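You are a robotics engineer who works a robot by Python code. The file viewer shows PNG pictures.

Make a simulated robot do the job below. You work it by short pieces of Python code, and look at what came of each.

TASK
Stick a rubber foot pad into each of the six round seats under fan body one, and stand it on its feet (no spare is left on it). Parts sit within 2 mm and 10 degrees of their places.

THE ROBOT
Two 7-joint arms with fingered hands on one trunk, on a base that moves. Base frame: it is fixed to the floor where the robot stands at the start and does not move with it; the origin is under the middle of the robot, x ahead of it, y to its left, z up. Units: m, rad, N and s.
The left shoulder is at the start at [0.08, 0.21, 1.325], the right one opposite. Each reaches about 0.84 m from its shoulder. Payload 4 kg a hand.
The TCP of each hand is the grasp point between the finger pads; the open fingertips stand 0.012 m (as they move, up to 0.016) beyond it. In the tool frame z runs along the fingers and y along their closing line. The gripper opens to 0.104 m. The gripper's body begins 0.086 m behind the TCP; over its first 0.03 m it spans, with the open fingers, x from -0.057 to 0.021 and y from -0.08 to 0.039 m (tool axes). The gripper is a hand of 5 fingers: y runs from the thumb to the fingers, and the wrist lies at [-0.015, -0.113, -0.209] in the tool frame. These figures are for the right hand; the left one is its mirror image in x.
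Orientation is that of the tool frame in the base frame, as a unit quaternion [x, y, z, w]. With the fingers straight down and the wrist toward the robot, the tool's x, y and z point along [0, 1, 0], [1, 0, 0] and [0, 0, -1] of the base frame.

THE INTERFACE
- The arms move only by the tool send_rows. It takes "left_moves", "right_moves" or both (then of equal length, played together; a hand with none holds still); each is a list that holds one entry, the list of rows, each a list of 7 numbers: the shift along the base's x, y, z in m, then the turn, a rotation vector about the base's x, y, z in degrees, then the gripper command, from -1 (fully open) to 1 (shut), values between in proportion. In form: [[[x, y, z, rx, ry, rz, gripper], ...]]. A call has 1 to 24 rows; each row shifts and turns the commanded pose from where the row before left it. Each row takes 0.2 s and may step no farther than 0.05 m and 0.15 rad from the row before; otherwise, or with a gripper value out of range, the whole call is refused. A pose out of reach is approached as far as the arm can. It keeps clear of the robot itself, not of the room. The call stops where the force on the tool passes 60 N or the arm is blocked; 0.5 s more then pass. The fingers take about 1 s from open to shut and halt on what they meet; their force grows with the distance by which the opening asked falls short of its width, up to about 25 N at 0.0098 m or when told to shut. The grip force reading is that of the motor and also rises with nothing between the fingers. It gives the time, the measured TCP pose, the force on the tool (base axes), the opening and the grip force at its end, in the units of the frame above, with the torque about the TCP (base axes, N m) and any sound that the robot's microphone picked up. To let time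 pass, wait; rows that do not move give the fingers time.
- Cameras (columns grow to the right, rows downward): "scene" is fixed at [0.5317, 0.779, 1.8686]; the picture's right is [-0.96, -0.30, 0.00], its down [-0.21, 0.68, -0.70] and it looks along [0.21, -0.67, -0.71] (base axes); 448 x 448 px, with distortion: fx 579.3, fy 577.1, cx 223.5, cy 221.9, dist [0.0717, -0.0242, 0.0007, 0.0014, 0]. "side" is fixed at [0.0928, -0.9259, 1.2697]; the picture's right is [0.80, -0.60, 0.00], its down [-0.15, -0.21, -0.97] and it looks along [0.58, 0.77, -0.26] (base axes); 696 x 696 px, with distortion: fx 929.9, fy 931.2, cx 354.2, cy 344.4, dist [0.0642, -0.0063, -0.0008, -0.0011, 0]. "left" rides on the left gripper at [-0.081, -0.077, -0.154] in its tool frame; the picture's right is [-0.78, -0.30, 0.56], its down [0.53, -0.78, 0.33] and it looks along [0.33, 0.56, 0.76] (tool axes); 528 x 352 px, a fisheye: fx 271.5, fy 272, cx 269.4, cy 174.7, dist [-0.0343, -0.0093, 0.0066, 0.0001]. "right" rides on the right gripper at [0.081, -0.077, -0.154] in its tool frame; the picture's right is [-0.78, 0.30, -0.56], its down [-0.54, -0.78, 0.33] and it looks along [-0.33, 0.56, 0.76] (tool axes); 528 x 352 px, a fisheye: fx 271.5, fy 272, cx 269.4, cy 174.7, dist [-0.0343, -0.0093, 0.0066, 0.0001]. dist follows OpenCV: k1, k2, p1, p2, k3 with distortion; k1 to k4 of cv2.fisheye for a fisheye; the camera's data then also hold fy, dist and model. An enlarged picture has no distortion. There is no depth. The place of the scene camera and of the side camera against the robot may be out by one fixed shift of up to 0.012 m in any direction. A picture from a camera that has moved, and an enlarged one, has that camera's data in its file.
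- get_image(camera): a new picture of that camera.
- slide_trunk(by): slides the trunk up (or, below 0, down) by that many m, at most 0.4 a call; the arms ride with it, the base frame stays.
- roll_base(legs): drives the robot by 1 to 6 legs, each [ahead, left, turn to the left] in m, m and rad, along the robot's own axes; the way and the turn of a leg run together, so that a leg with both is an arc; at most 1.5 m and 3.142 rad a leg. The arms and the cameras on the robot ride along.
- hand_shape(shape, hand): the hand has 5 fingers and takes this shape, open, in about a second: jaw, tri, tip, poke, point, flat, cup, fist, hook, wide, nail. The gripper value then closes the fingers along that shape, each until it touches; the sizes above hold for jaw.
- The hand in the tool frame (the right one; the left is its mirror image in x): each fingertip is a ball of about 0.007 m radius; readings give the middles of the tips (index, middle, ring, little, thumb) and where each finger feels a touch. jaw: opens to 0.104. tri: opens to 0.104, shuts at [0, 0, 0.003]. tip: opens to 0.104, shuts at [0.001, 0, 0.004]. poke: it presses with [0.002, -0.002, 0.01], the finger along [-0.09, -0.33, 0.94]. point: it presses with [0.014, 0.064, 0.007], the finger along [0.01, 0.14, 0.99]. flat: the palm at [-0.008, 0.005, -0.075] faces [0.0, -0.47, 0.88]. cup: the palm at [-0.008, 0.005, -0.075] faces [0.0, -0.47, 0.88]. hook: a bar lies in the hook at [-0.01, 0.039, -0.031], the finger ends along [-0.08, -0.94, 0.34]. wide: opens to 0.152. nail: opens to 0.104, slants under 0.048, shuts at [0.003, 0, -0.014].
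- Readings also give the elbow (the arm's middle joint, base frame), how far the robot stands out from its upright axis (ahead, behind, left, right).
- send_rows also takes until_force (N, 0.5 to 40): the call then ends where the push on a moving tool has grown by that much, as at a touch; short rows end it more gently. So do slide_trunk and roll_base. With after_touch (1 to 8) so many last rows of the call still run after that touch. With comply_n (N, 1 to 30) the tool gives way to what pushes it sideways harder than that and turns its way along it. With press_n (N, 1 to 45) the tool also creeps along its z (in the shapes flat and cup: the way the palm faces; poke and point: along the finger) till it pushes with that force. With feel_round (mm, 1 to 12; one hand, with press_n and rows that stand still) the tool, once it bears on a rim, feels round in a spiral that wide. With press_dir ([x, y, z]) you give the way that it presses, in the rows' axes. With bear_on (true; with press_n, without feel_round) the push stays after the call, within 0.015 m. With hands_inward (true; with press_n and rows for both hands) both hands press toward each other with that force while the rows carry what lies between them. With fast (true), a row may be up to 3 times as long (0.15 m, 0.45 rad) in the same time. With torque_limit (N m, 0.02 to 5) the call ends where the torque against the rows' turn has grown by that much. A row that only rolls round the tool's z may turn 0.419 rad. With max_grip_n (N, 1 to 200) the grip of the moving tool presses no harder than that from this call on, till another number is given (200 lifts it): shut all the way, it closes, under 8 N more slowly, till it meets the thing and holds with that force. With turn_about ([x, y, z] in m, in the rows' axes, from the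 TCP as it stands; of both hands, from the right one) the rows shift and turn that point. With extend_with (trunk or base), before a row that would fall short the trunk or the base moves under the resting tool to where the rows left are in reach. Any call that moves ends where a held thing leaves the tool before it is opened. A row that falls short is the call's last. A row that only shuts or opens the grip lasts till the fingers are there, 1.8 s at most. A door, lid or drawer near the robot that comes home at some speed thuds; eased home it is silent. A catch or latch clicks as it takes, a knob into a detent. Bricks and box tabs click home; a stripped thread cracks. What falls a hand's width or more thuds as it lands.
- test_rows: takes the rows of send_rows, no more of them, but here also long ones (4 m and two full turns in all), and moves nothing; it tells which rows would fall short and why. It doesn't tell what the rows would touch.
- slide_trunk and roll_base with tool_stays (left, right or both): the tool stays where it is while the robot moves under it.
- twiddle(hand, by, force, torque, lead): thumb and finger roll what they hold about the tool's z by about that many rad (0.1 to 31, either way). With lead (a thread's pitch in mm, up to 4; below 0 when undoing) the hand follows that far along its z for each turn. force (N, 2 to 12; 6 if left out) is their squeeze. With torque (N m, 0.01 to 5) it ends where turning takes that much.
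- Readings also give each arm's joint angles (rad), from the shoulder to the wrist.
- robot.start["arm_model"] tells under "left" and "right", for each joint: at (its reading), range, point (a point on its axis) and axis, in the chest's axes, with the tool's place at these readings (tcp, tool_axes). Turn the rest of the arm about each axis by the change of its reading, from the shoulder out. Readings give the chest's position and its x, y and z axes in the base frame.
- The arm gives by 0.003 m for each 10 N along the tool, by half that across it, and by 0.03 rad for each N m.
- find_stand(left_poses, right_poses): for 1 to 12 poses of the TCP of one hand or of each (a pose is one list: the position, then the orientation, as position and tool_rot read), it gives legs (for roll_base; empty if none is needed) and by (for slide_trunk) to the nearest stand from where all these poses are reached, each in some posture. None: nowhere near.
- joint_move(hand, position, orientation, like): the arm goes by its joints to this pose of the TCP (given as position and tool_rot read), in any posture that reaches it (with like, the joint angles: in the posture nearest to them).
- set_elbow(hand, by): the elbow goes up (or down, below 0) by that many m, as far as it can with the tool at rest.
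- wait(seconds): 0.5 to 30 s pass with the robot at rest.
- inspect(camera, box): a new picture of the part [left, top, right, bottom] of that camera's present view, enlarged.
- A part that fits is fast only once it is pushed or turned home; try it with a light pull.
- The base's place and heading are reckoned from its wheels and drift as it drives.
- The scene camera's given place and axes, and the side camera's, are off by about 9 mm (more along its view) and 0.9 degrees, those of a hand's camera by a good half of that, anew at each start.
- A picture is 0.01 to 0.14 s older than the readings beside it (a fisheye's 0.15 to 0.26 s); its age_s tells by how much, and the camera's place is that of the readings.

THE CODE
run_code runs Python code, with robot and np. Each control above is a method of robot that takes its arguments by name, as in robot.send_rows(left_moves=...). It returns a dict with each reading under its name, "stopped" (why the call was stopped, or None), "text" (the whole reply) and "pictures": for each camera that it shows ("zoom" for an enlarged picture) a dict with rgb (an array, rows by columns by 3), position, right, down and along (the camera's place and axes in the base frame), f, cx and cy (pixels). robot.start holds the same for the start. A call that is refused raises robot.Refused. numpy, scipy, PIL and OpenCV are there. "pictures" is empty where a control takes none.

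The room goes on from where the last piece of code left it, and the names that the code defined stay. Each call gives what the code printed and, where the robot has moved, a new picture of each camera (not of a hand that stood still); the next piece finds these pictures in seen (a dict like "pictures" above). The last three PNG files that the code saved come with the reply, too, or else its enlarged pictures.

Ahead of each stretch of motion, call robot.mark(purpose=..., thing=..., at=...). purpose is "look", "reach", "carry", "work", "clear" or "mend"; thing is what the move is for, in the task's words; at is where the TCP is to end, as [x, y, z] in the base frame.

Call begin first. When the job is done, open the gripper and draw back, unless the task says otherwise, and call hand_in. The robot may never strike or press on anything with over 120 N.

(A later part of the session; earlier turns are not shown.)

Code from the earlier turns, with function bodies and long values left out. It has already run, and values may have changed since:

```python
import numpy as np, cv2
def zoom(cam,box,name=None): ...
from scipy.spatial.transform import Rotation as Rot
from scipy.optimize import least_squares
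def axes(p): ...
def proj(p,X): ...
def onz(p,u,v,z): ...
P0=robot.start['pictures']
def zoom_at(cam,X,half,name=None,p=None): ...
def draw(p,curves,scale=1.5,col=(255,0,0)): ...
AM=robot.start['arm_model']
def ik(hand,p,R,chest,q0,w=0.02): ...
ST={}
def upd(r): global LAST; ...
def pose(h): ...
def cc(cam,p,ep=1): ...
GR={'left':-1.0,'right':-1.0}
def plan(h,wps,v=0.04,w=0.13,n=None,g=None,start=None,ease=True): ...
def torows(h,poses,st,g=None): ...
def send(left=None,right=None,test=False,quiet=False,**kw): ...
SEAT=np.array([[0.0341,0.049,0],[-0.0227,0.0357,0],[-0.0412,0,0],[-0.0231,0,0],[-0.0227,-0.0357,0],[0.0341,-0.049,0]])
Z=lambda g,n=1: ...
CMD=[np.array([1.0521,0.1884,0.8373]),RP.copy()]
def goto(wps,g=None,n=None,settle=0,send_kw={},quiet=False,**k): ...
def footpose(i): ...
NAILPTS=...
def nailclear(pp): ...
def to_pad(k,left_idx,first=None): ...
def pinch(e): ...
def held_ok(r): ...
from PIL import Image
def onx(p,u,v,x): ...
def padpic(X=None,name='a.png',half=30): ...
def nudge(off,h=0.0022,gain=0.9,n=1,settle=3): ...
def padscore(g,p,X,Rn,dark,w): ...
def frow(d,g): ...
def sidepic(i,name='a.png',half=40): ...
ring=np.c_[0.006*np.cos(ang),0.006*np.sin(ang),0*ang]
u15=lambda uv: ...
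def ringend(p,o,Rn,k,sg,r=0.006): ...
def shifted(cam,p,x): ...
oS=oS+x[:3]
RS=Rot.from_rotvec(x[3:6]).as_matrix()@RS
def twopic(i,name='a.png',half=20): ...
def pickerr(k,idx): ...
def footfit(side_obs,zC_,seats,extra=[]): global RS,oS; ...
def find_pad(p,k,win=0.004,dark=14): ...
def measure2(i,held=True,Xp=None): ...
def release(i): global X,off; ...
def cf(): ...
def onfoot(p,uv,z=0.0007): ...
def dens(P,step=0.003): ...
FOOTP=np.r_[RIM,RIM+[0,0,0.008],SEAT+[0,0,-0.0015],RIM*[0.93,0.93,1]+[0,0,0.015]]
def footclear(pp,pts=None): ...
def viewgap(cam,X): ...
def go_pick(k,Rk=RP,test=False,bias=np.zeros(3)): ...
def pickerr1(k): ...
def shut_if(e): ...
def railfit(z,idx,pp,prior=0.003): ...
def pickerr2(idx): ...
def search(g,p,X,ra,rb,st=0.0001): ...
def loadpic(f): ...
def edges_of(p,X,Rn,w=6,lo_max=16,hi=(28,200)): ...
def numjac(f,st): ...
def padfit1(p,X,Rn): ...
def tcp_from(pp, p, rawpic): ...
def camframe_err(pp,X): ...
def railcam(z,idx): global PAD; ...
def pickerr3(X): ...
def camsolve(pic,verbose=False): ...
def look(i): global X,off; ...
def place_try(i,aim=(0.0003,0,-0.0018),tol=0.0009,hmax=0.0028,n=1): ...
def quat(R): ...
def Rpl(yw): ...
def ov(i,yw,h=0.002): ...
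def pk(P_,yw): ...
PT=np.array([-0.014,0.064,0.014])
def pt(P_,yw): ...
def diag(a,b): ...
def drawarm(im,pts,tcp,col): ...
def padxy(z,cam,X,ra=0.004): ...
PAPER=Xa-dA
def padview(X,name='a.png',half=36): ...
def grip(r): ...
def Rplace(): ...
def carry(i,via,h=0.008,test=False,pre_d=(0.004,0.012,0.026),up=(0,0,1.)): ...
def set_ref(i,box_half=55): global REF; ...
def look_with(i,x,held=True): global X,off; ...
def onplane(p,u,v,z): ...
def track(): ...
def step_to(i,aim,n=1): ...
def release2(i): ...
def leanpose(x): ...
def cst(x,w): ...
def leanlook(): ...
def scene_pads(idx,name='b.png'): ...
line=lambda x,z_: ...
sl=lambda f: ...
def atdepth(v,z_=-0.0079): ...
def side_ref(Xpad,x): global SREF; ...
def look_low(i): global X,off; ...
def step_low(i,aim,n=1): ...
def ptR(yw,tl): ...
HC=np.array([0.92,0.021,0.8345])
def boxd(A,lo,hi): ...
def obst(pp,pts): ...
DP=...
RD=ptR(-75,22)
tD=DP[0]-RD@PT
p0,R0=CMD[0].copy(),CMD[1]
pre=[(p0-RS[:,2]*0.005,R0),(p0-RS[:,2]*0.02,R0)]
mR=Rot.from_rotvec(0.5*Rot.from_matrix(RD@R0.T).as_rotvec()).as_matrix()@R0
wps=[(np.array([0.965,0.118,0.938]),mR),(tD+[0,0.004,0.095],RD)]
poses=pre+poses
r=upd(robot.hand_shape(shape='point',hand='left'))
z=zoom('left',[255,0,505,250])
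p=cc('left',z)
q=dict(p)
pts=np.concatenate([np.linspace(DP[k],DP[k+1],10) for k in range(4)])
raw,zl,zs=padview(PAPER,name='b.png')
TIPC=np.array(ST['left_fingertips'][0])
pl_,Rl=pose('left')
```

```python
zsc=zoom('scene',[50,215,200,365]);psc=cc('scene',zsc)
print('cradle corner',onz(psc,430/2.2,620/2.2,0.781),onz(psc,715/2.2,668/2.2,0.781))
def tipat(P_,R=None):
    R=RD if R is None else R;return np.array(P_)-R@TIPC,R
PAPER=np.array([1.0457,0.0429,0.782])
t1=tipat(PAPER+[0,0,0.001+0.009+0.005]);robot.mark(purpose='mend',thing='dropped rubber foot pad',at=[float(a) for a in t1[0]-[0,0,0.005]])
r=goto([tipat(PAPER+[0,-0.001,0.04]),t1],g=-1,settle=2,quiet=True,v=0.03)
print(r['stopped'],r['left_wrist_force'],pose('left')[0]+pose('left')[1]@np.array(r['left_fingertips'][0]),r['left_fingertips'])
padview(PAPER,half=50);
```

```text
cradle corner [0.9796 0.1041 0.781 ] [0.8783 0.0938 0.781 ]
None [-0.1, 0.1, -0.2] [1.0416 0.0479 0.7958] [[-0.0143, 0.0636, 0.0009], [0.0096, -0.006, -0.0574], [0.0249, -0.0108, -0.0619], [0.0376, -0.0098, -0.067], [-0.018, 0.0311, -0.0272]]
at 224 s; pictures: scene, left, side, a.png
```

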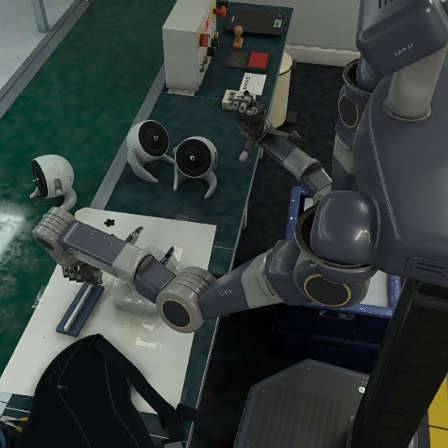

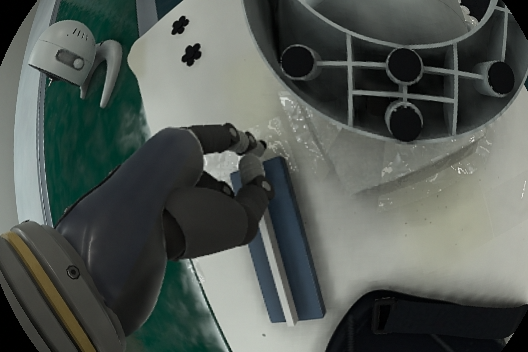

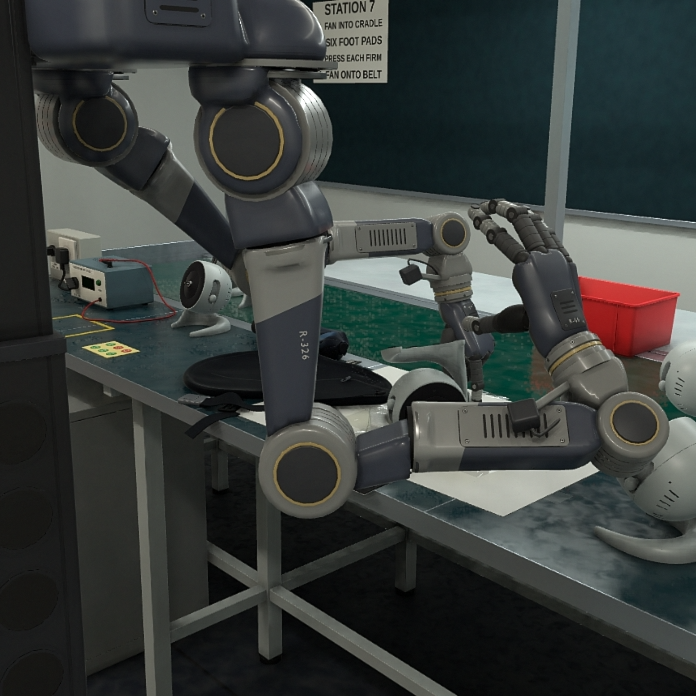

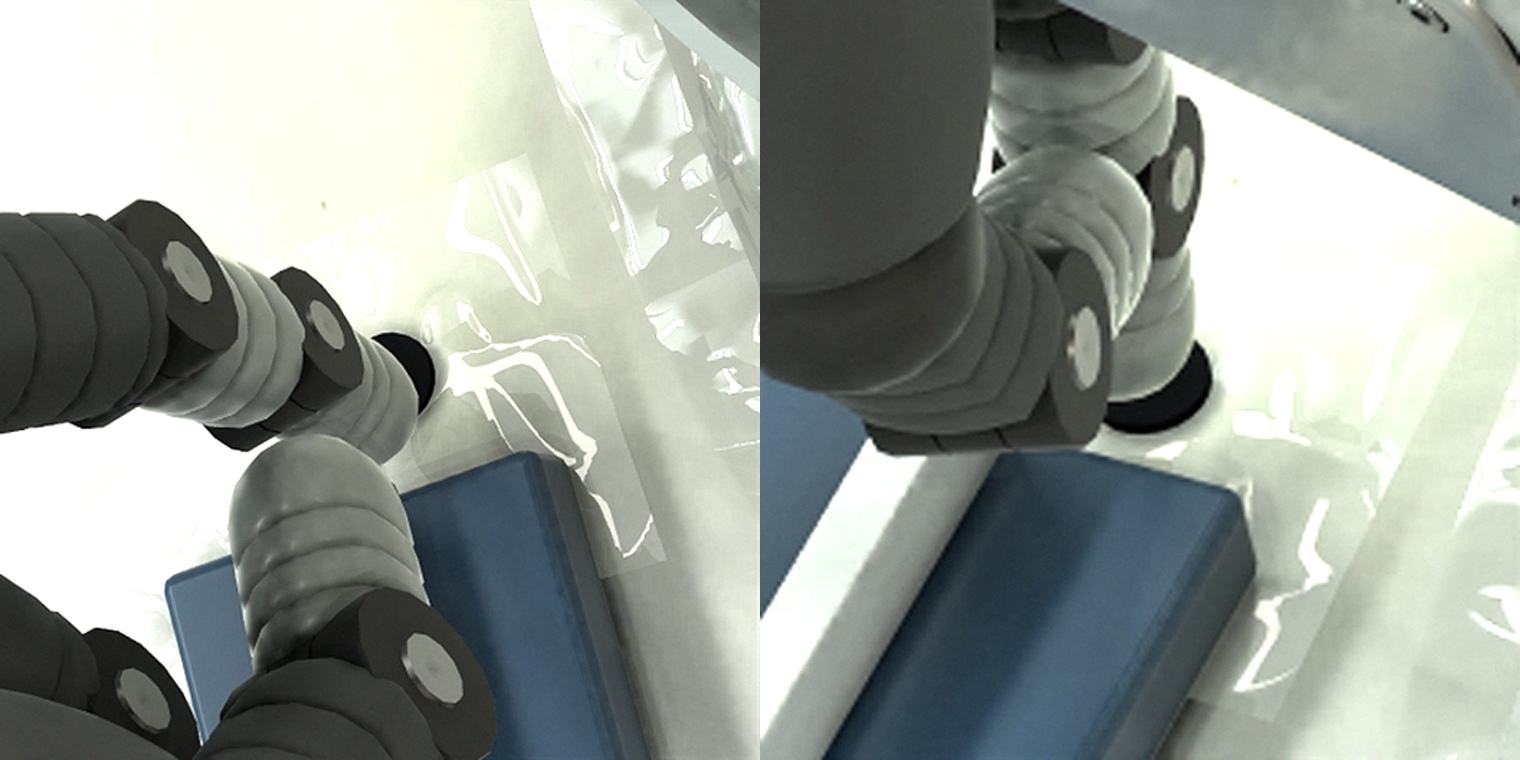

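```python
raw,zl,zs=padview(PAPER,half=50,name=None) if False else (None,None,None)
raw=cc('left',robot.get_image(camera='left')['pictures']['left']);zl=zoom_at('left',PAPER,50,None,raw);zs=zoom_at('scene',PAPER,14,None,cc('scene',P0['scene']))
pl,ps=cc('left',zl),cc('scene',zs);kl=zl['rgb'].shape[0]/760;ks=zs['rgb'].shape[0]/760
print(proj(pl,PAPER)/kl,proj(ps,PAPER)/ks,padxy(zl,'left',PAPER),padxy(zs,'scene',PAPER))
obs=[(pl,np.array([366,412])*kl),(ps,np.array([362,329])*ks)]
s=least_squares(lambda X_:np.concatenate([(proj(p,X_)[0]-uv) for p,uv in obs]),PAPER+[0,0,0.012]);print(s.x,s.fun)
sph=np.array([[np.cos(a)*np.cos(b),np.sin(a)*np.cos(b),np.sin(b)] for a in np.linspace(0,6.28,24) for b in np.linspace(-1.5,1.5,9)])*0.007
ims=[]
for p,z in((pl,zl),(ps,zs)):
    q=dict(p);q['rgb']=np.clip(z['rgb']*1.8,0,255).astype(np.uint8);im=draw(q,[s.x+sph,PAPER+ring[::3]],scale=760/z['rgb'].shape[0]);ims.append(im)
Image.fromarray(np.hstack(ims)).save('a.png')
print(pose('left')[0],CMD[0],np.degrees(Rot.from_matrix(pose('left')[1]@CMD[1].T).as_rotvec()))
```

```text
[[387.4126 391.3061]] [[390.955  378.3013]] (array([1.0448, 0.0416, 0.782 ]), np.float32(0.24689306)) (array([1.0458, 0.0432, 0.782 ]), np.float32(0.41628903))
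[1.0437 0.0477 0.7952] [-2.5532  0.9474  2.268   1.0155]
[1.0404 0.1083 0.8204] [1.0437 0.1061 0.8197] [-0.034   0.1446 -0.0982]
at 224 s; pictures: a.png
```

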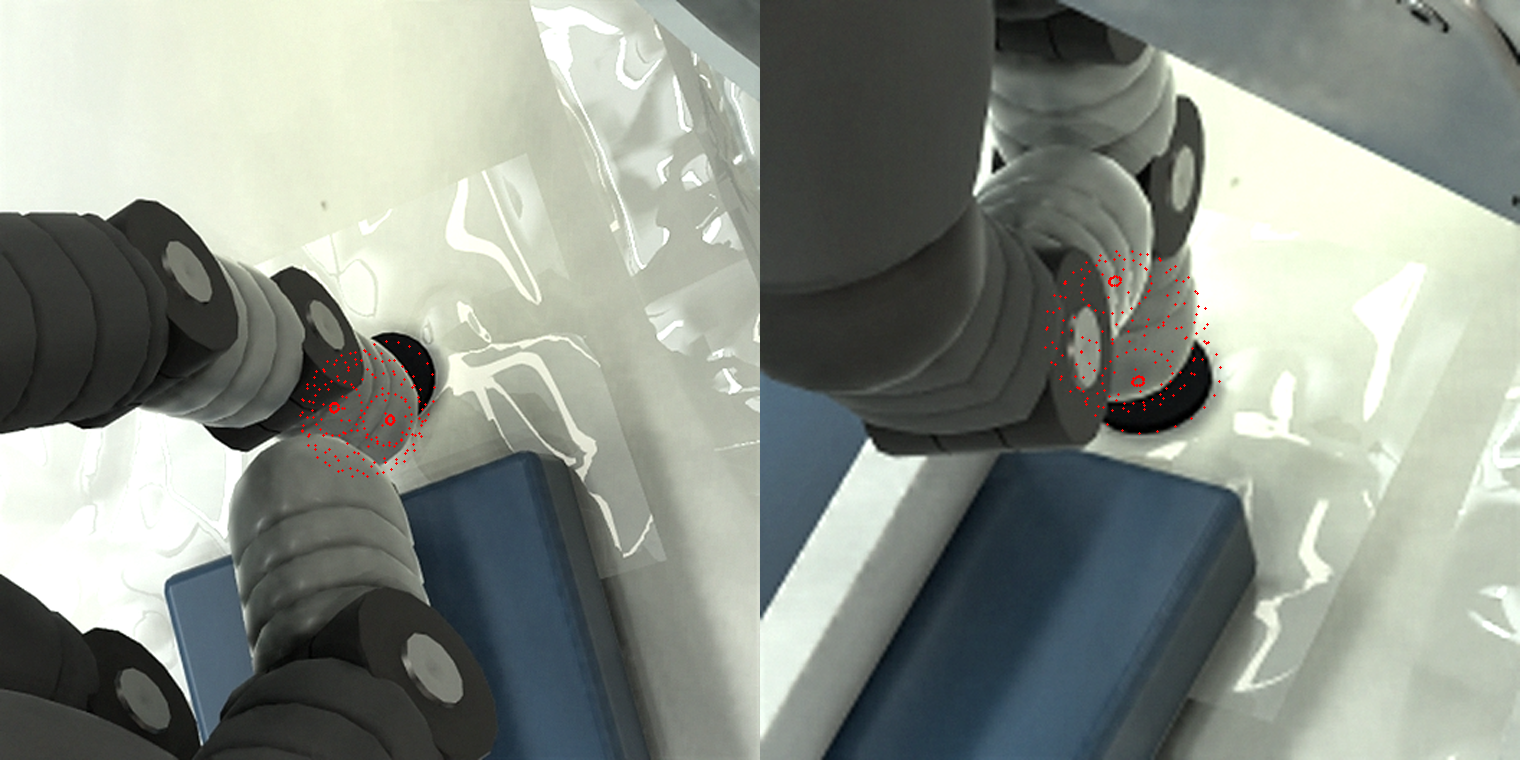

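```python
r=goto([(CMD[0]+[0.0012,-0.005,-0.002],CMD[1])],g=-1,n=1,settle=1,quiet=True)
r=send(left=Z(-1,4),press_n=2,press_dir=[0,0,-1],quiet=True)
def tipw(r): return pose('left')[0]+pose('left')[1]@np.array(r['left_fingertips'][0])
print(r['stopped'],r['left_mean force'],r['left_touch'],tipw(r))
if r['left_touch'] and r['left_touch'][0]: print('touch',pose('left')[0]+pose('left')[1]@np.array(r['left_touch'][0]))
padview(PAPER,half=50);
```

```text
Traceback (most recent call last):
  File "code194", line 4, in <module>
    print(r['stopped'],r['left_mean force'],r['left_touch'],tipw(r))
                                            ~^^^^^^^^^^^^^^
KeyError: 'left_touch'
at 225 s; pictures: scene, left, side
```

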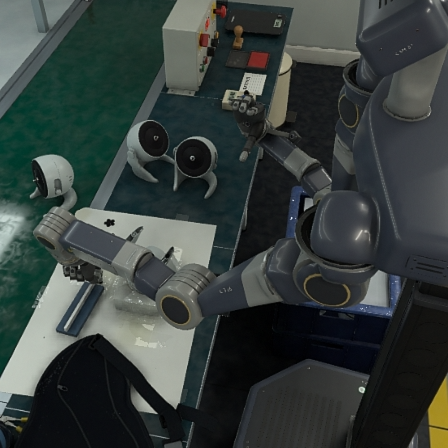

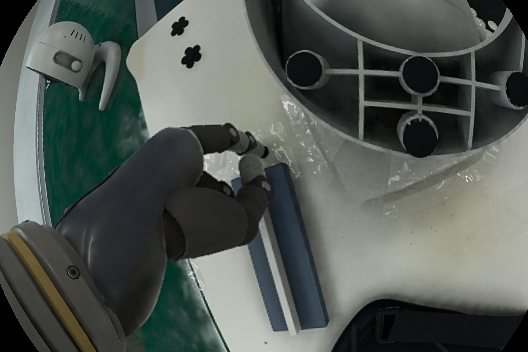

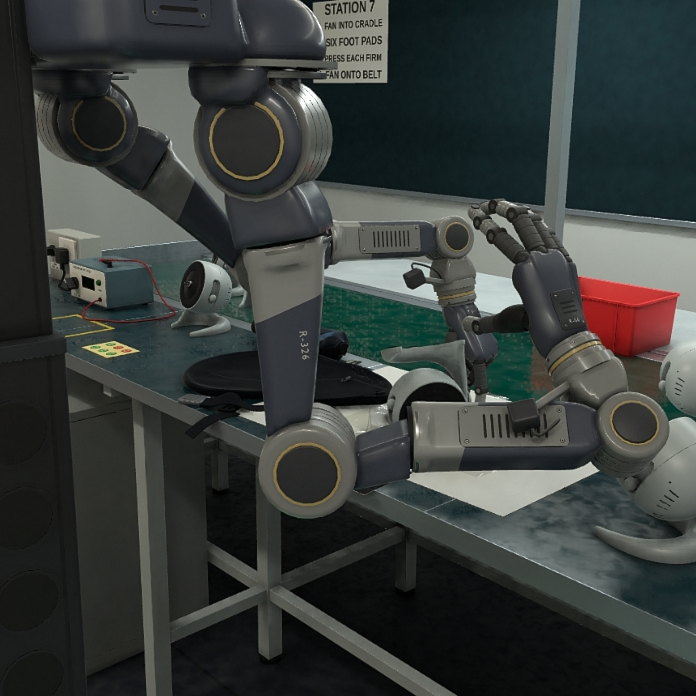

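```python
print(r['text'][:700]);print(tipw(r));padview(PAPER,half=50);
```

```text
clock: 225.4
left_position: [1.043, 0.1017, 0.8149]
left_tool_rot: [0.973, 0.127, -0.026, -0.189]
left_wrist_force: [-0.6, -0.4, 0.4]
left_mean force: [0.05, -0.15, -0.06]
left_ft_torque: [0.03, 0.02, 0.01]
left_opening: 0.0
left_grip_force: 0.0
left_shape: point
left_fingertips: [[-0.0143, 0.0636, 0.0009], [0.0096, -0.006, -0.0574], [0.0249, -0.0108, -0.0619], [0.0376, -0.0098, -0.067], [-0.018, 0.0311, -0.0272]]
left_joint angles: [-0.075, 0.963, -0.257, 0.595, 0.445, -1.422, -1.108]
left_elbow: [0.7572, 0.2025, 1.041]
right_position: [0.7721, -0.2197, 1.0885]
right_tool_rot: [0.0, 0.673, 0.739, 0.018]
right_wrist_force: [1.0, -0.1, 0.1]
right_mean force: [-0.05, -0.03, -0.09]
right_ft_tor
[1.0442 0.0413 0.7903]
at 225 s; pictures: a.png
```

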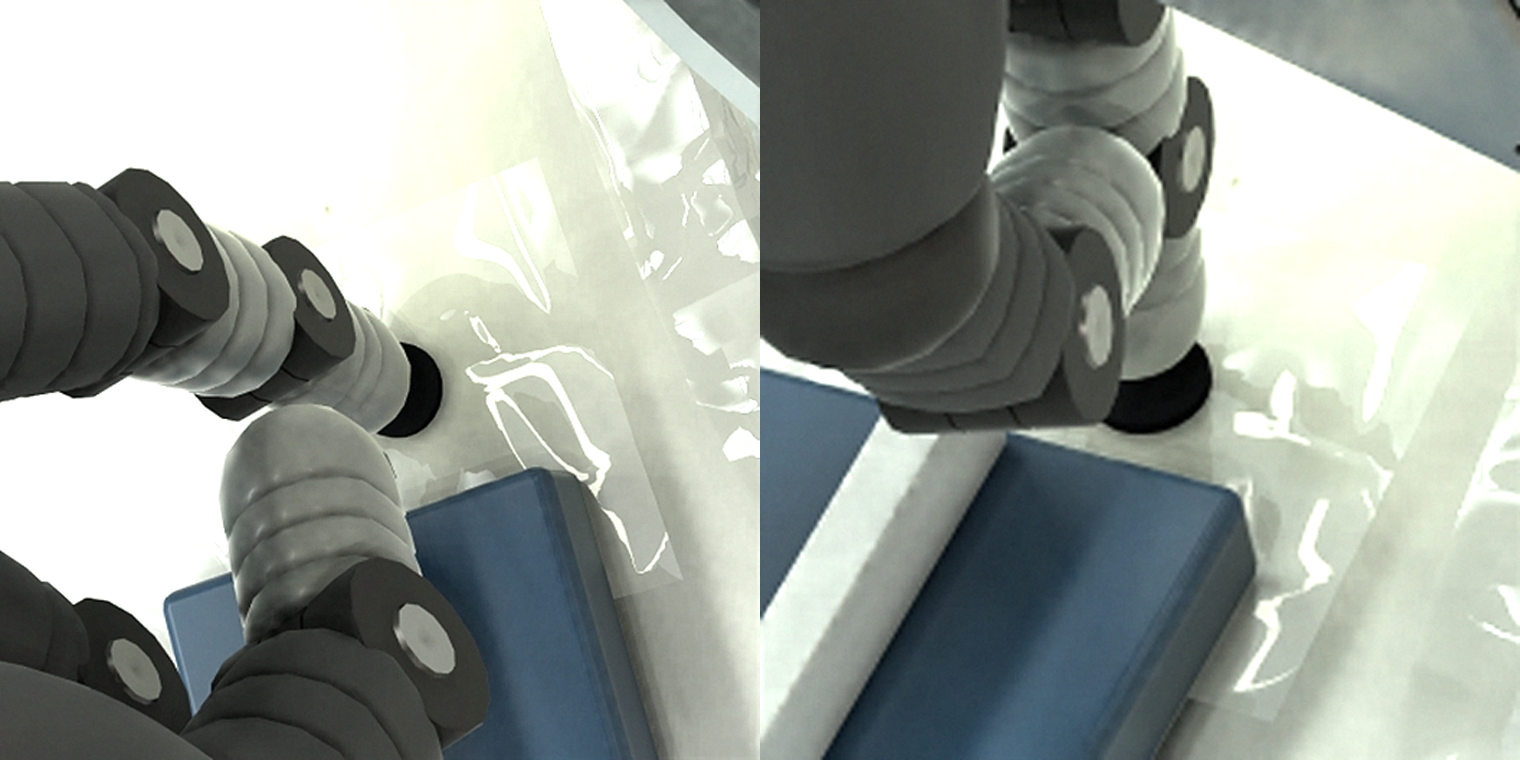

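```python
def drag(steps,f=2,pre=0):
    rows=Z(-1,pre)+[[float(a),float(b),0,0,0,0,-1] for a,b in steps]+Z(-1,2)
    r=send(left=rows,press_n=f,press_dir=[0,0,-1],quiet=True);T_=tipw(r)
    print(r['stopped'],r.get('left_mean force'),r.get('left_touch'),T_);padview(np.r_[T_[:2],0.782],half=50);return r
r=drag([(-0.003,0.0003),(-0.006,0),(-0.006,0)],pre=5)
```

```text
None [1.03, 0.05, 2.56] [[-0.0103, 0.0693, 0.0051], None, None, None, None] [1.0297 0.041  0.7879]
at 228 s; pictures: scene, left, side, a.png
```

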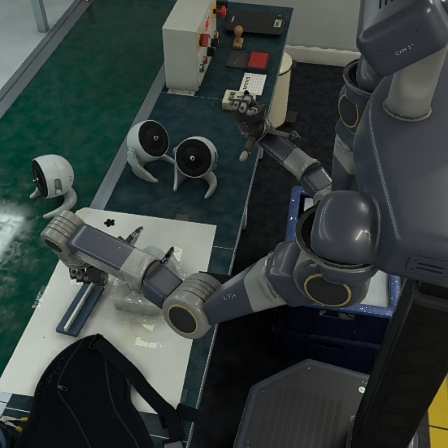

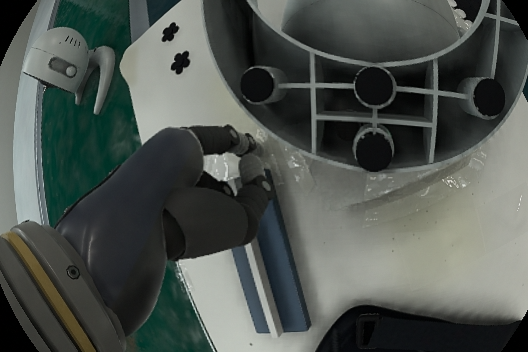

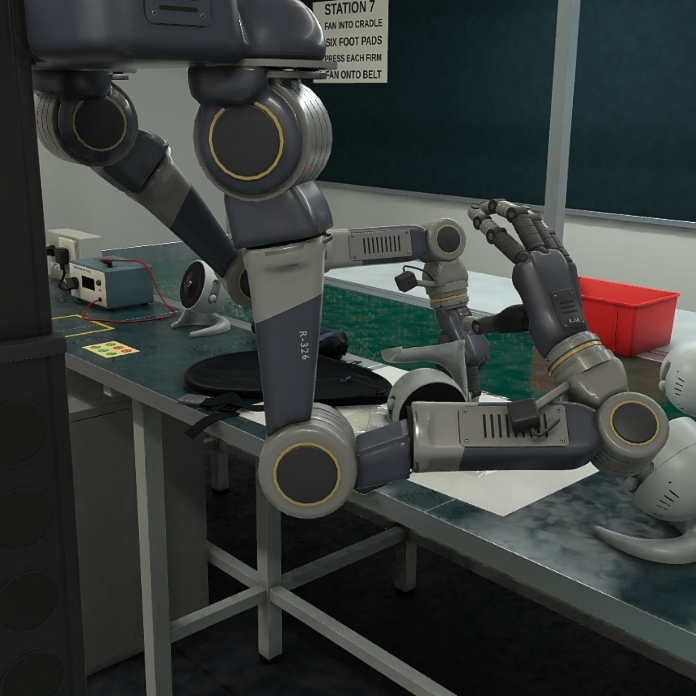

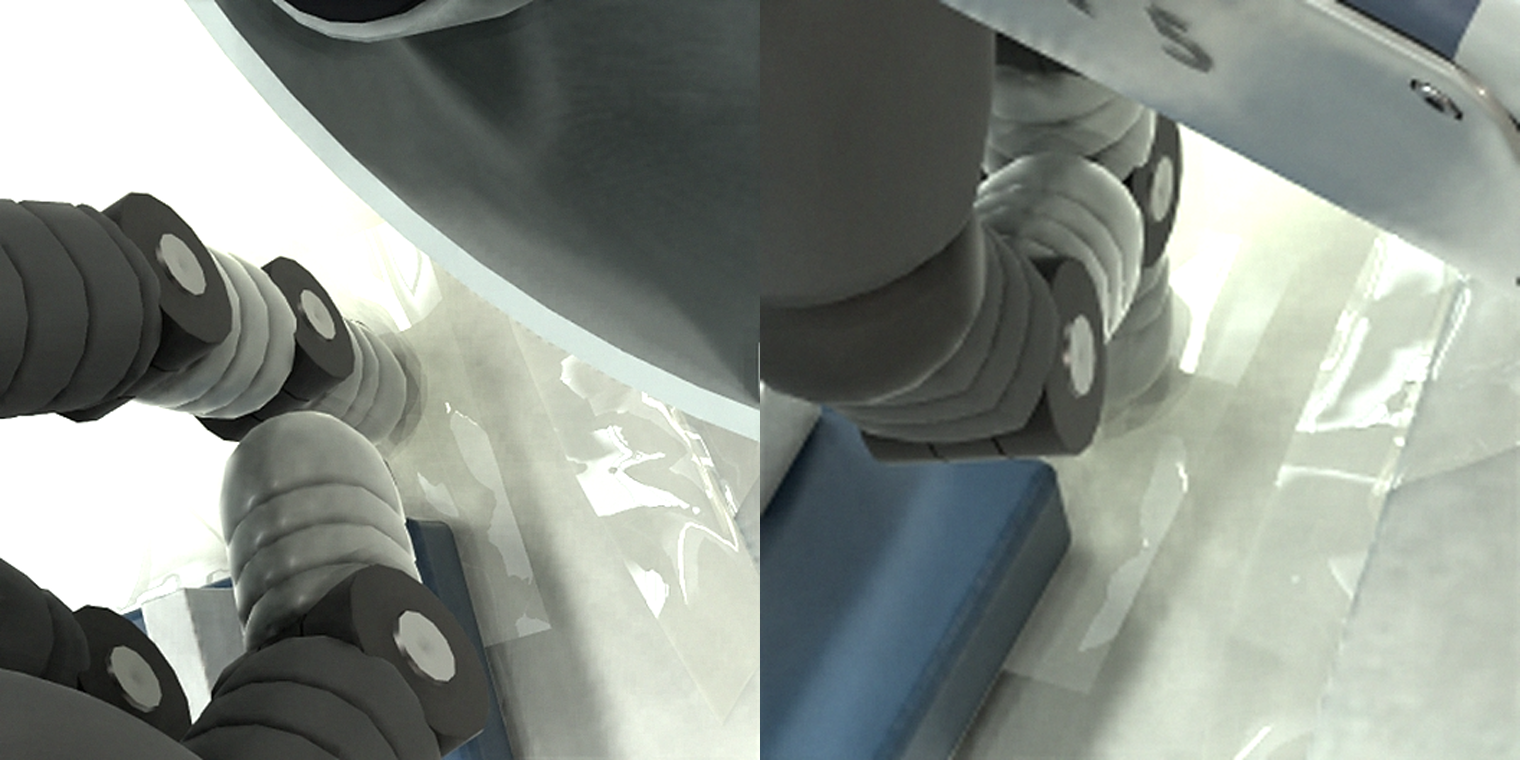

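```python
NP2=np.r_[NAILPTS,[[0.015,-0.113,-0.209,0.05]]]
def obst2(pp,pts):
    A=pp[0]+pts[:,:3]@pp[1].T;r=pts[:,3]
    CR=np.array([[0.9796,0.1041],[0.8783,0.0938],[0.85,0.02],[0.89,-0.05],[0.99,-0.04]],np.float32)
    dc=np.array([max(0,-cv2.pointPolygonTest(CR*1000,(float(a[0]*1e3),float(a[1]*1e3)),True))/1e3 for a in A])
    return dict(foot=footclear(pp,pts).min(),head=(np.linalg.norm(A-HC,axis=1)-0.056-r).min(),cradle=(np.hypot(dc,np.maximum(A[:,2]-0.812,0))-r).min(),
      base=(boxd(A,(1.0285,.059,.7),(1.076,.198,.793))-r).min(),rail=(boxd(A,(1.0497,.059,.7),(1.0557,.198,.805))-r).min(),bag=(boxd(A,(0.8,.195,.7),(1.05,.5,.82))-r).min())
xs=np.arange(1.0,1.125,0.012);ys=np.arange(0.05,-0.06,-0.012)
print('      '+' '.join(f'{x:9.3f}' for x in xs))
for y in ys:
    row=[]
    for x in xs:
        b=max((min(obst2(pk([x,y,0.782],yw),NP2).values()),yw) for yw in range(-120,121,10))
        row.append(f'{b[0]*1e3:4.0f}@{b[1]:4d}')
    print(f'{y:6.3f}',' '.join(row))
```

```text
1.000     1.012     1.024     1.036     1.048     1.060     1.072     1.084     1.096     1.108     1.120
 0.050    5@ -90    7@ -80    3@ -50   -6@ -30   -6@ -30   -9@ 120   -5@   0    5@-120   15@-120   26@-110   37@-100
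 0.038    4@ -90   12@ -80    5@ -60    3@ -50   -2@ -40   -8@  60    2@-120    9@-120   19@-120   30@-120   40@-120
 0.026    3@ -90   12@ -80    6@ -70    2@ -50    2@ -40   -2@ -40    5@  60   16@-120   26@-120   35@-120   46@-120
 0.014    2@ -90    7@ -80    5@ -70    6@ -60    6@ -50    6@  60   11@  60   19@-120   30@-120   41@-120   52@-120
 0.002    1@ -90   12@ -90   10@-110   13@-120   14@-120   16@  60   20@  60   25@-120   35@-120   45@-120   56@-120
-0.010   -0@ -90    8@-100   14@-100   21@-110   26@-120   26@-120   29@-120   34@-120   42@-120   52@-120   62@-120
-0.022   -0@ -90    9@-110   15@-110   22@-120   33@-120   38@-120   40@-120   45@-120   51@-120   59@-120   68@-120
-0.034    1@-100   10@-110   18@-120   25@-120   33@-120   42@-120   51@-120   55@-120   61@-120   68@-120   76@-120
-0.046    7@-120    9@-120   13@-120   19@-120   28@-120   38@-120   48@-120   59@-120   71@-120   78@-120   85@-120
-0.058    4@-120    6@  20   13@  30   21@  30   29@  40   41@  40   46@-120   58@  50   70@  50   81@-120   92@-120
at 228 s; pictures: none, as the robot has not moved
```

```python
chest=np.array(ST['chest position']);q0=np.array(ST['left_joint angles']);rg=np.array(AM['left']['range'])
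def ikm(pp,q=None,hand='left'):
    q=(q0 if q is None else q).copy();rg=np.array(AM[hand]['range'])
    for _ in range(3): q,e1,e2=ik(hand,pp[0],pp[1],chest,q)
    return max(e1,e2/10),np.minimum(q-rg[:,0],rg[:,1]-q).min(),q
for yw in(-130,-120,-110,-100,-90,-80,-40,0,20,40,60):
    e,m,q=ikm(pk([1.04,0.0,0.782],yw));print(yw,round(e,4),round(m,2),np.round(q,2))
def vg(P_,yw):
    t,R=pk(P_,yw);cam=t+R@np.array([-0.081,-0.077,-0.154]);d=np.array(P_)-cam;L=np.linalg.norm(d);d/=L
    B=oS+FOOTP@RS.T;tt=np.clip((B-cam)@d,0,L);g=np.linalg.norm(B-cam-tt[:,None]*d,axis=1).min()
    th=np.clip((HC-cam)@d,0,L);return min(g,np.linalg.norm(HC-cam-th*d)-0.056)
xs=np.arange(1.0,1.10,0.012);ys=np.arange(0.11,-0.06,-0.012)
print('      '+' '.join(f'{x:12.3f}' for x in xs))
for y in ys:
    row=[]
    for x in xs:
        c=[(min(min(obst2(pk([x,y,0.782],yw),NP2).values()),vg([x,y,0.782],yw)+0.002),yw) for yw in range(-100,41,10)];b=max(c)
        row.append(f'{min(obst2(pk([x,y,0.782],b[1]),NP2).values())*1e3:3.0f}/{vg([x,y,0.782],b[1])*1e3:3.0f}@{b[1]:4d}')
    print(f'{y:6.3f}',' '.join(row))
```

```text
-130 0.0291 0.03 [-0.23  1.15 -0.09  0.06  0.66 -1.38 -2.17]
-120 0.0226 0.03 [-0.22  1.14 -0.06  0.06  0.68 -1.33 -2.05]
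-110 0.0155 0.03 [-0.2   1.13 -0.04  0.06  0.7  -1.27 -1.92]
-100 0.0079 0.03 [-0.2   1.12 -0.02  0.06  0.71 -1.21 -1.8 ]
-90 0.0003 0.06 [-0.19  1.1  -0.02  0.09  0.72 -1.16 -1.66]
-80 0.0 0.36 [-0.18  0.93 -0.08  0.4   0.72 -1.15 -1.4 ]
-40 0.0 0.86 [-0.23  0.63 -0.13  0.9   0.35 -0.94 -0.47]
0 0.0 0.92 [-0.37  0.6  -0.16  0.96 -0.26 -1.    0.61]
20 0.0 0.8 [-0.41  0.68 -0.26  0.84 -0.4  -1.16  1.1 ]
40 0.0 0.57 [-0.46  0.83 -0.36  0.61 -0.39 -1.32  1.5 ]
60 0.0001 0.13 [-0.55  1.08 -0.57  0.16 -0.13 -1.36  1.88]
             1.000        1.012        1.024        1.036        1.048        1.060        1.072        1.084        1.096
 0.110   5/ 69@ -90   3/ 75@ -90  -6/ 80@ -90  -9/ 17@  20  -9/ 28@  20  -9/ 40@  20  -9/113@-100  -3/107@ -90   9/114@ -90
 0.098   5/ 58@ -90   3/ 65@ -90  -6/ 69@ -90  -9/  1@   0  -9/ 14@  10  -9/ 43@  20  -9/104@-100  -3/ 97@ -90   9/105@ -90
 0.086   5/ 49@ -90   3/ 42@ -80  -6/ 59@ -90  -9/  3@ -10  -9/  1@ -10  -9/ 29@  10  -9/ 95@-100  -3/ 88@ -90   9/ 96@ -90
 0.074   5/ 39@ -90   3/ 17@ -70  -6/ 48@ -90  -9/  0@ -10  -9/  0@ -20  -9/ 16@   0  -9/ 86@-100  -3/ 79@ -90   9/ 87@ -90
 0.062   6/ 29@ -90   5/ 33@ -90  -1/  9@ -70  -7/  4@ -30  -9/  3@ -20  -9/  1@ -20  -9/ 50@  10   1/ 86@-100  11/ 96@-100
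 0.050   5/ 19@ -90   7/  9@ -80   3/  1@ -50  -6/  8@ -30  -6/  1@ -30  -9/  2@ -30  -5/ 38@   0   1/ 79@-100  13/ 88@-100
 0.038   4/  8@ -90   6/  5@ -70   4/  6@ -70   3/  3@ -50  -2/  2@ -40  -8/  1@ -30  -3/ 26@ -10   4/ 71@-100  15/ 81@-100
 0.026   3/  1@ -90  12/  6@ -80   6/  2@ -70   2/  6@ -50   2/  5@ -40  -2/  2@ -40  -6/  2@ -50   4/ 64@-100  16/ 74@-100
 0.014   2/ -2@ -90   7/  5@ -90   5/  1@ -70   6/  6@ -60   6/  5@ -50   4/  2@ -50   1/  1@ -60   6/ 58@-100  17/ 69@-100
 0.002  -4/  1@-100  12/  3@ -90   9/  6@ -90   9/ 11@-100   9/ 21@-100   9/ 31@-100   9/ 42@-100  14/ 53@-100  22/ 64@-100
-0.010  -3/ -3@-100   8/  8@-100   6/  6@ -90   8/  6@ -70  16/ 16@-100  20/ 27@-100  21/ 38@-100  24/ 48@-100  31/ 59@-100
-0.022  -1/ -4@-100   7/  6@-100   7/  5@ -80   5/  3@ -90  12/ 11@-100  15/ 22@-100  22/ 33@-100  30/ 45@-100  39/ 56@-100
-0.034   1/ -3@-100   7/  1@ -90   7/ 72@  40  11/ 82@  40  16/ 92@  40  20/103@  40  26/113@  40  33/124@  40  42/135@  40
-0.046   3/ -0@-100   4/  1@-100   7/ 78@  40  18/ 88@  40  27/ 98@  40  31/108@  40  36/118@  40  42/129@  40  50/139@  40
-0.058   1/  4@-100   6/ 74@  20  13/ 84@  30  21/ 93@  30  29/103@  40  41/113@  40  46/123@  40  52/133@  40  59/144@  40
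at 228 s; pictures: none, as the robot has not moved
```

```python
CMD[0],CMD[1]=pose('left')[0],RD
robot.mark(purpose='mend',thing='dropped rubber foot pad',at=[float(a) for a in CMD[0]+[0.008,-0.006,0.06]])
r=goto([(CMD[0]+[0,0,0.008],RD),(CMD[0]+[0.008,-0.006,0.06],RD)],g=-1,settle=2,quiet=True,v=0.03)
raw,zl,zs=padview(np.array([1.04,0.04,0.782]),half=50)
print(padxy(zl,'left',np.array([1.042,0.04,0.782]),0.012),padxy(zs,'scene',np.array([1.042,0.04,0.782]),0.012))
print('flowers',onz(psc,355/2.2,155/2.2,0.782),onz(psc,388/2.2,50/2.2,0.782))
```

```text
(array([1.0374, 0.0429, 0.782 ]), np.float32(0.99285585)) (array([1.038 , 0.0431, 0.782 ]), np.float32(0.9033105))
flowers [ 1.0965 -0.087   0.782 ] [ 1.108  -0.1424  0.782 ]
at 229 s; pictures: scene, left, side, a.png
```

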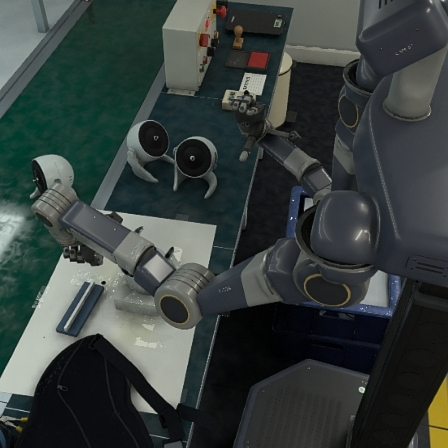

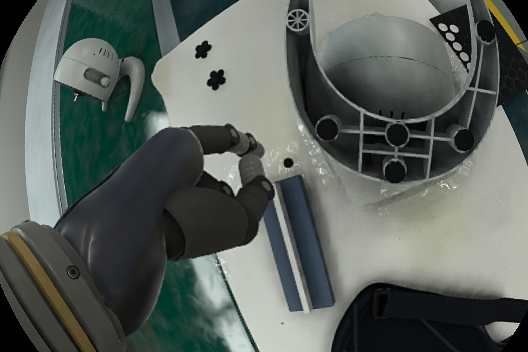

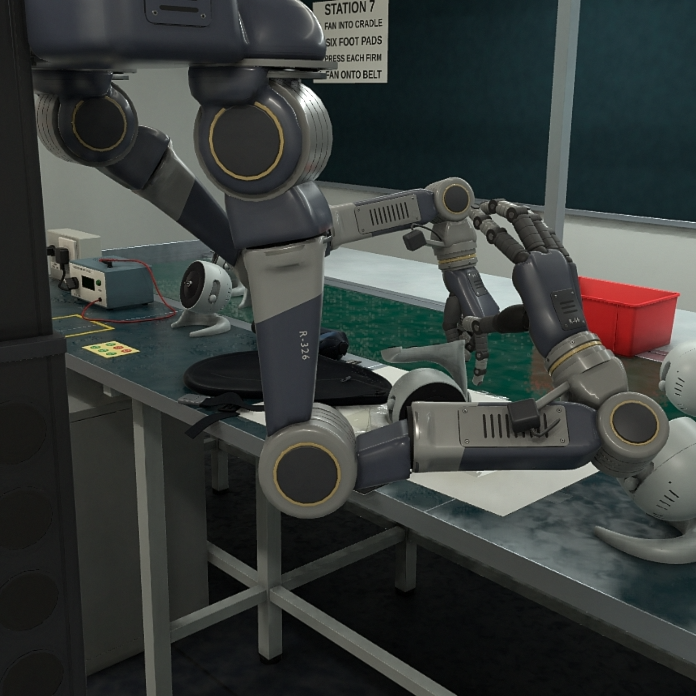

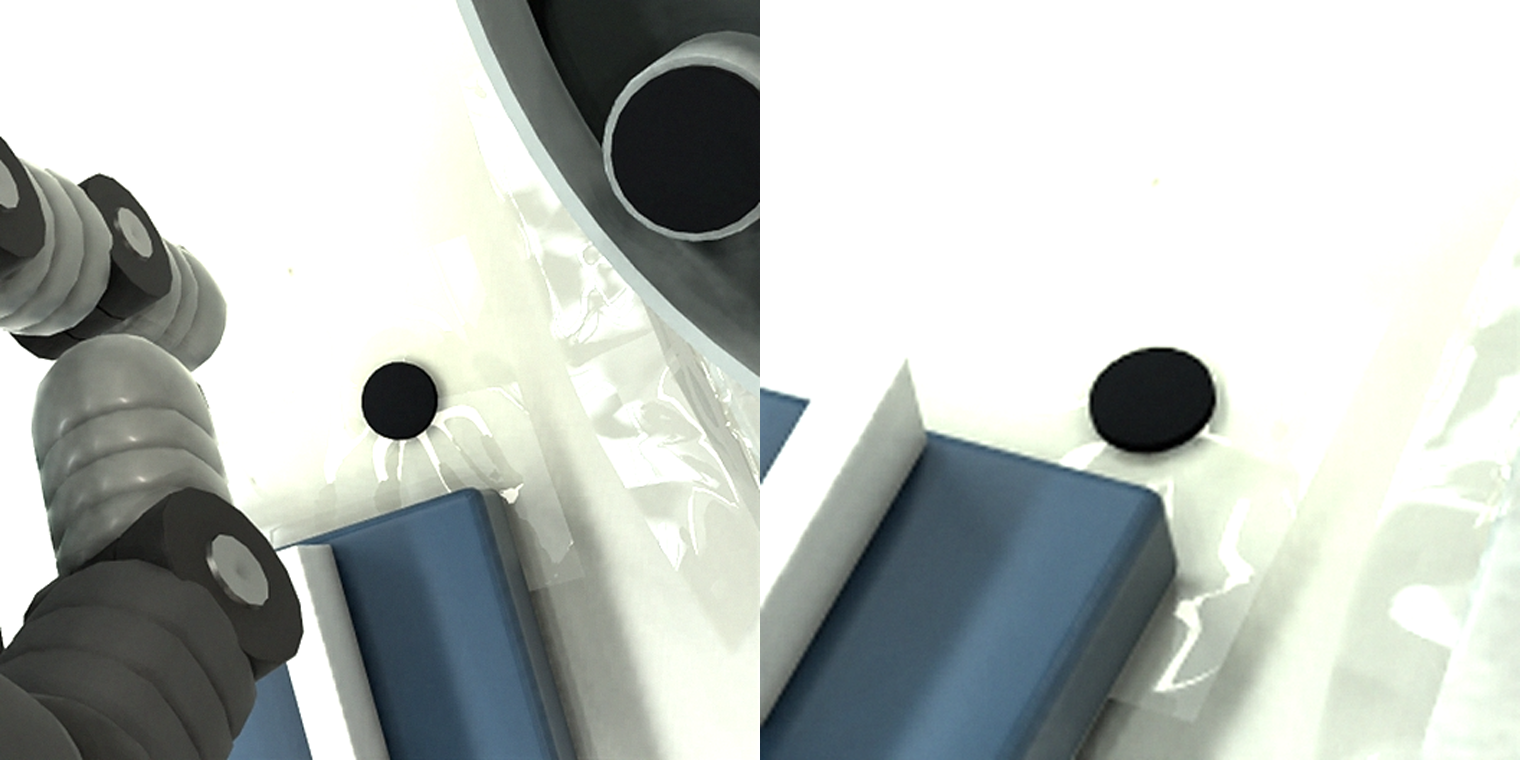

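```python
PAPER=np.array([1.0378,0.043,0.782])
z=zoom('left',[255,95,435,275]);p=cc('left',z);q=dict(p);q['rgb']=np.clip(z['rgb']*1.5,0,255).astype(np.uint8)
grid=[np.array([[x,y,0.781] for x in np.arange(0.96,1.041,0.01) for y in np.arange(0.0,0.141,0.02)])]
Image.fromarray(draw(q,grid,scale=2)).save('a.png');pG=p
for x in(1.0,1.005,1.01,1.015,1.02):
    for y in(0.03,0.043,0.06,0.075):
        o=[]
        for yw in(-70,-80,-90):
            t,R=pk([x,y,0.782],yw);cam=t+R@np.array([-0.081,-0.077,-0.154]);d=obst2((t,R),NP2);k=min(d,key=d.get)
            o.append(f"{k}{d[k]*1e3:3.0f} foot{d['foot']*1e3:3.0f} view{viewgap(cam,np.array([x,y,0.782])):4.0f}")
        print(x,y,' | '.join(o))
```

```text
1.0 0.03 cradle -6 foot -4 view -26 | cradle  0 foot  4 view -12 | cradle  4 foot 10 view   1
1.0 0.043 cradle -5 foot  4 view -13 | cradle  1 foot  9 view  -1 | cradle  4 foot 14 view  13
1.0 0.06 cradle -4 foot 13 view   3 | cradle  2 foot 18 view  15 | cradle  6 foot 23 view  28
1.0 0.075 cradle -1 foot 23 view  17 | rail  4 foot 27 view  29 | rail  5 foot 31 view  42
1.005 0.03 cradle -1 foot -0 view -26 | cradle  5 foot  8 view -12 | cradle  9 foot 15 view   2
1.005 0.043 cradle -0 foot  8 view -14 | cradle  6 foot 13 view   0 | cradle  9 foot 19 view  14
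1.005 0.06 cradle  1 foot 17 view   3 | rail  3 foot 22 view  16 | rail  6 foot 27 view  29
1.005 0.075 rail  3 foot 26 view  17 | rail  3 foot 31 view  30 | rail  3 foot 35 view  43
1.01 0.03 foot  4 foot  4 view -26 | cradle 10 foot 12 view -11 | base  8 foot 20 view   4
1.01 0.043 cradle  5 foot 10 view -14 | cradle 11 foot 18 view   2 | base  8 foot 23 view  16
1.01 0.06 rail  3 foot 18 view   3 | rail  3 foot 26 view  18 | rail  6 foot 31 view  31
1.01 0.075 rail  3 foot 27 view  17 | rail  3 foot 35 view  32 | rail  3 foot 39 view  45
1.015 0.03 foot  7 foot  7 view -25 | base  9 foot 14 view  -9 | base  3 foot 21 view   5
1.015 0.043 rail  7 foot 10 view -13 | base  7 foot 19 view   3 | base  3 foot 28 view  17
1.015 0.06 rail  3 foot 18 view   4 | rail  3 foot 29 view  19 | base  3 foot 35 view  32
1.015 0.075 base  0 foot 27 view  19 | base  2 foot 39 view  33 | base  3 foot 43 view  46
1.02 0.03 foot  9 foot  9 view -24 | base  4 foot 16 view  -7 | base -2 foot 22 view   7
1.02 0.043 base  4 foot 11 view -11 | base  3 foot 19 view   5 | base -2 foot 29 view  19
1.02 0.06 base  3 foot 18 view   6 | base  1 foot 29 view  21 | base -2 foot 39 view  34
1.02 0.075 base -5 foot 27 view  20 | base -3 foot 40 view  35 | base -2 foot 47 view  47
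at 229 s; pictures: a.png
```

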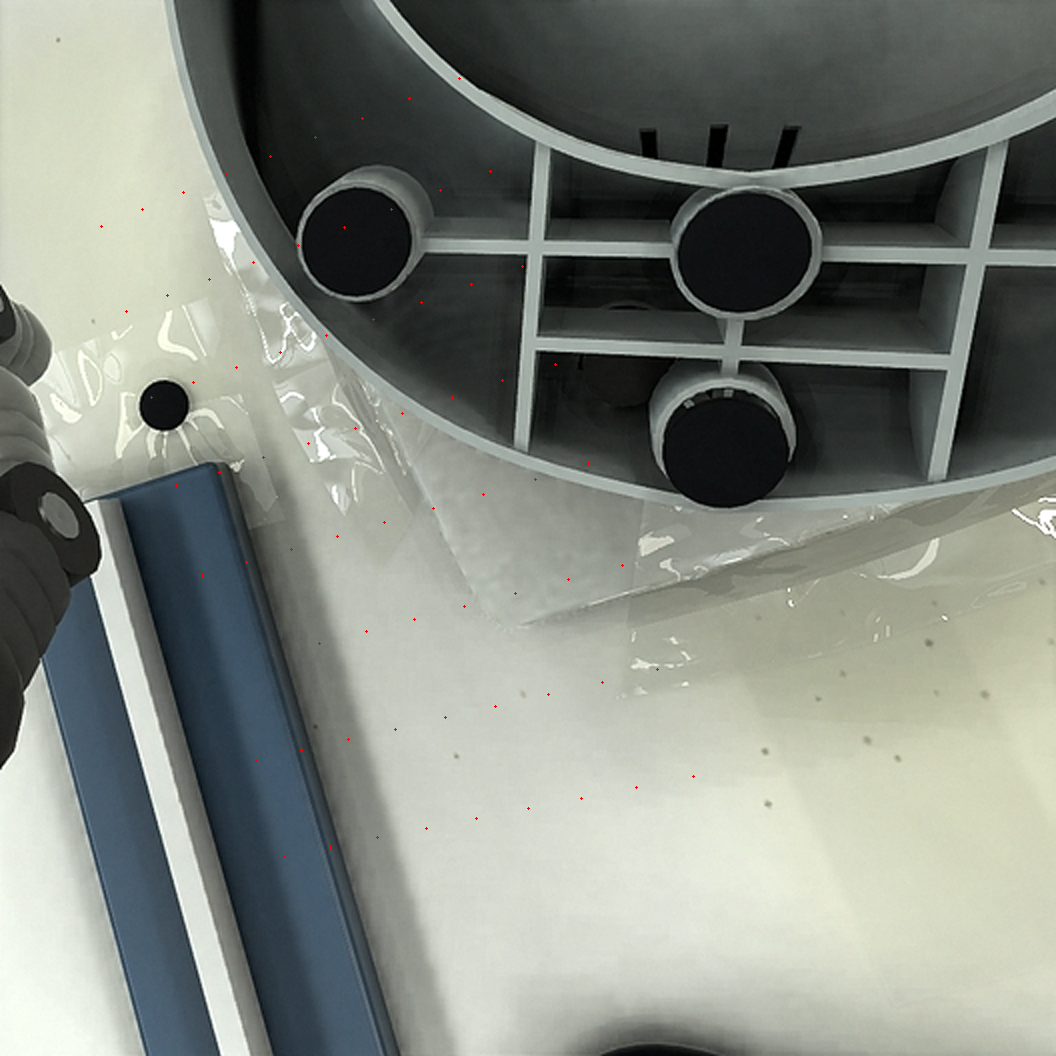

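```python
TIPC=np.array([-0.0143,0.0636,0.0009])
GOAL=np.array([1.0152,0.048,0.782]);dd=(GOAL-PAPER)/np.linalg.norm(GOAL-PAPER)
S0=PAPER-dd*0.0145
robot.mark(purpose='mend',thing='dropped rubber foot pad',at=[float(a) for a in tipat([GOAL[0]+0.0107,GOAL[1],0.788])[0]])
r=goto([tipat([S0[0],S0[1],0.805]),tipat([S0[0],S0[1],0.7895])],g=-1,settle=3,quiet=True,v=0.025)
print(r['stopped'],r['left_mean force'],tipw(r),S0)
def tipview(Pp):
    raw=cc('left',robot.get_image(camera='left')['pictures']['left']);zl=zoom_at('left',Pp+[0.005,0,0],42,None,raw);zs=zoom_at('scene',Pp+[0.005,0,0],14,None,cc('scene',P0['scene']))
    Xl,sl_=padxy(zl,'left',Pp,0.007);Xs,ss_=padxy(zs,'scene',Pp,0.007);print('pad left',Xl,round(sl_,2),'scene',Xs,round(ss_,2))
    cam=cc('left',zl);T_=cam['position']+axes(cam).T@TIPCAM;print('tip in left-camera terms',T_,'pad-tip mm',np.round((Xl-T_)*1e3,1))
    ims=[]
    for p,z,X_ in((cam,zl,Xl),(cc('scene',zs),zs,Xs)):
        q=dict(p);q['rgb']=np.clip(z['rgb']*1.8,0,255).astype(np.uint8);ims.append(draw(q,[X_+ring[::3],(T_+X_-Xl)[None]+ring[::6]*0.05],scale=700/z['rgb'].shape[0]))
    Image.fromarray(np.hstack(ims)).save('a.png');return Xl,T_
TIPCAM=axes(pl)@(np.array([1.0437,0.0477,0.7952])-pl['position'])
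Xl,T_=tipview(PAPER)
```

```text
None [0.27, 0.01, -0.13] [1.0527 0.0432 0.7905] [1.052  0.0399 0.782 ]
pad left [1.0372 0.0429 0.782 ] 0.98 scene [1.038 0.043 0.782] 0.98
tip in left-camera terms [1.0534 0.0434 0.7888] pad-tip mm [-16.2  -0.5  -6.8]
at 231 s; pictures: scene, left, side, a.png
```

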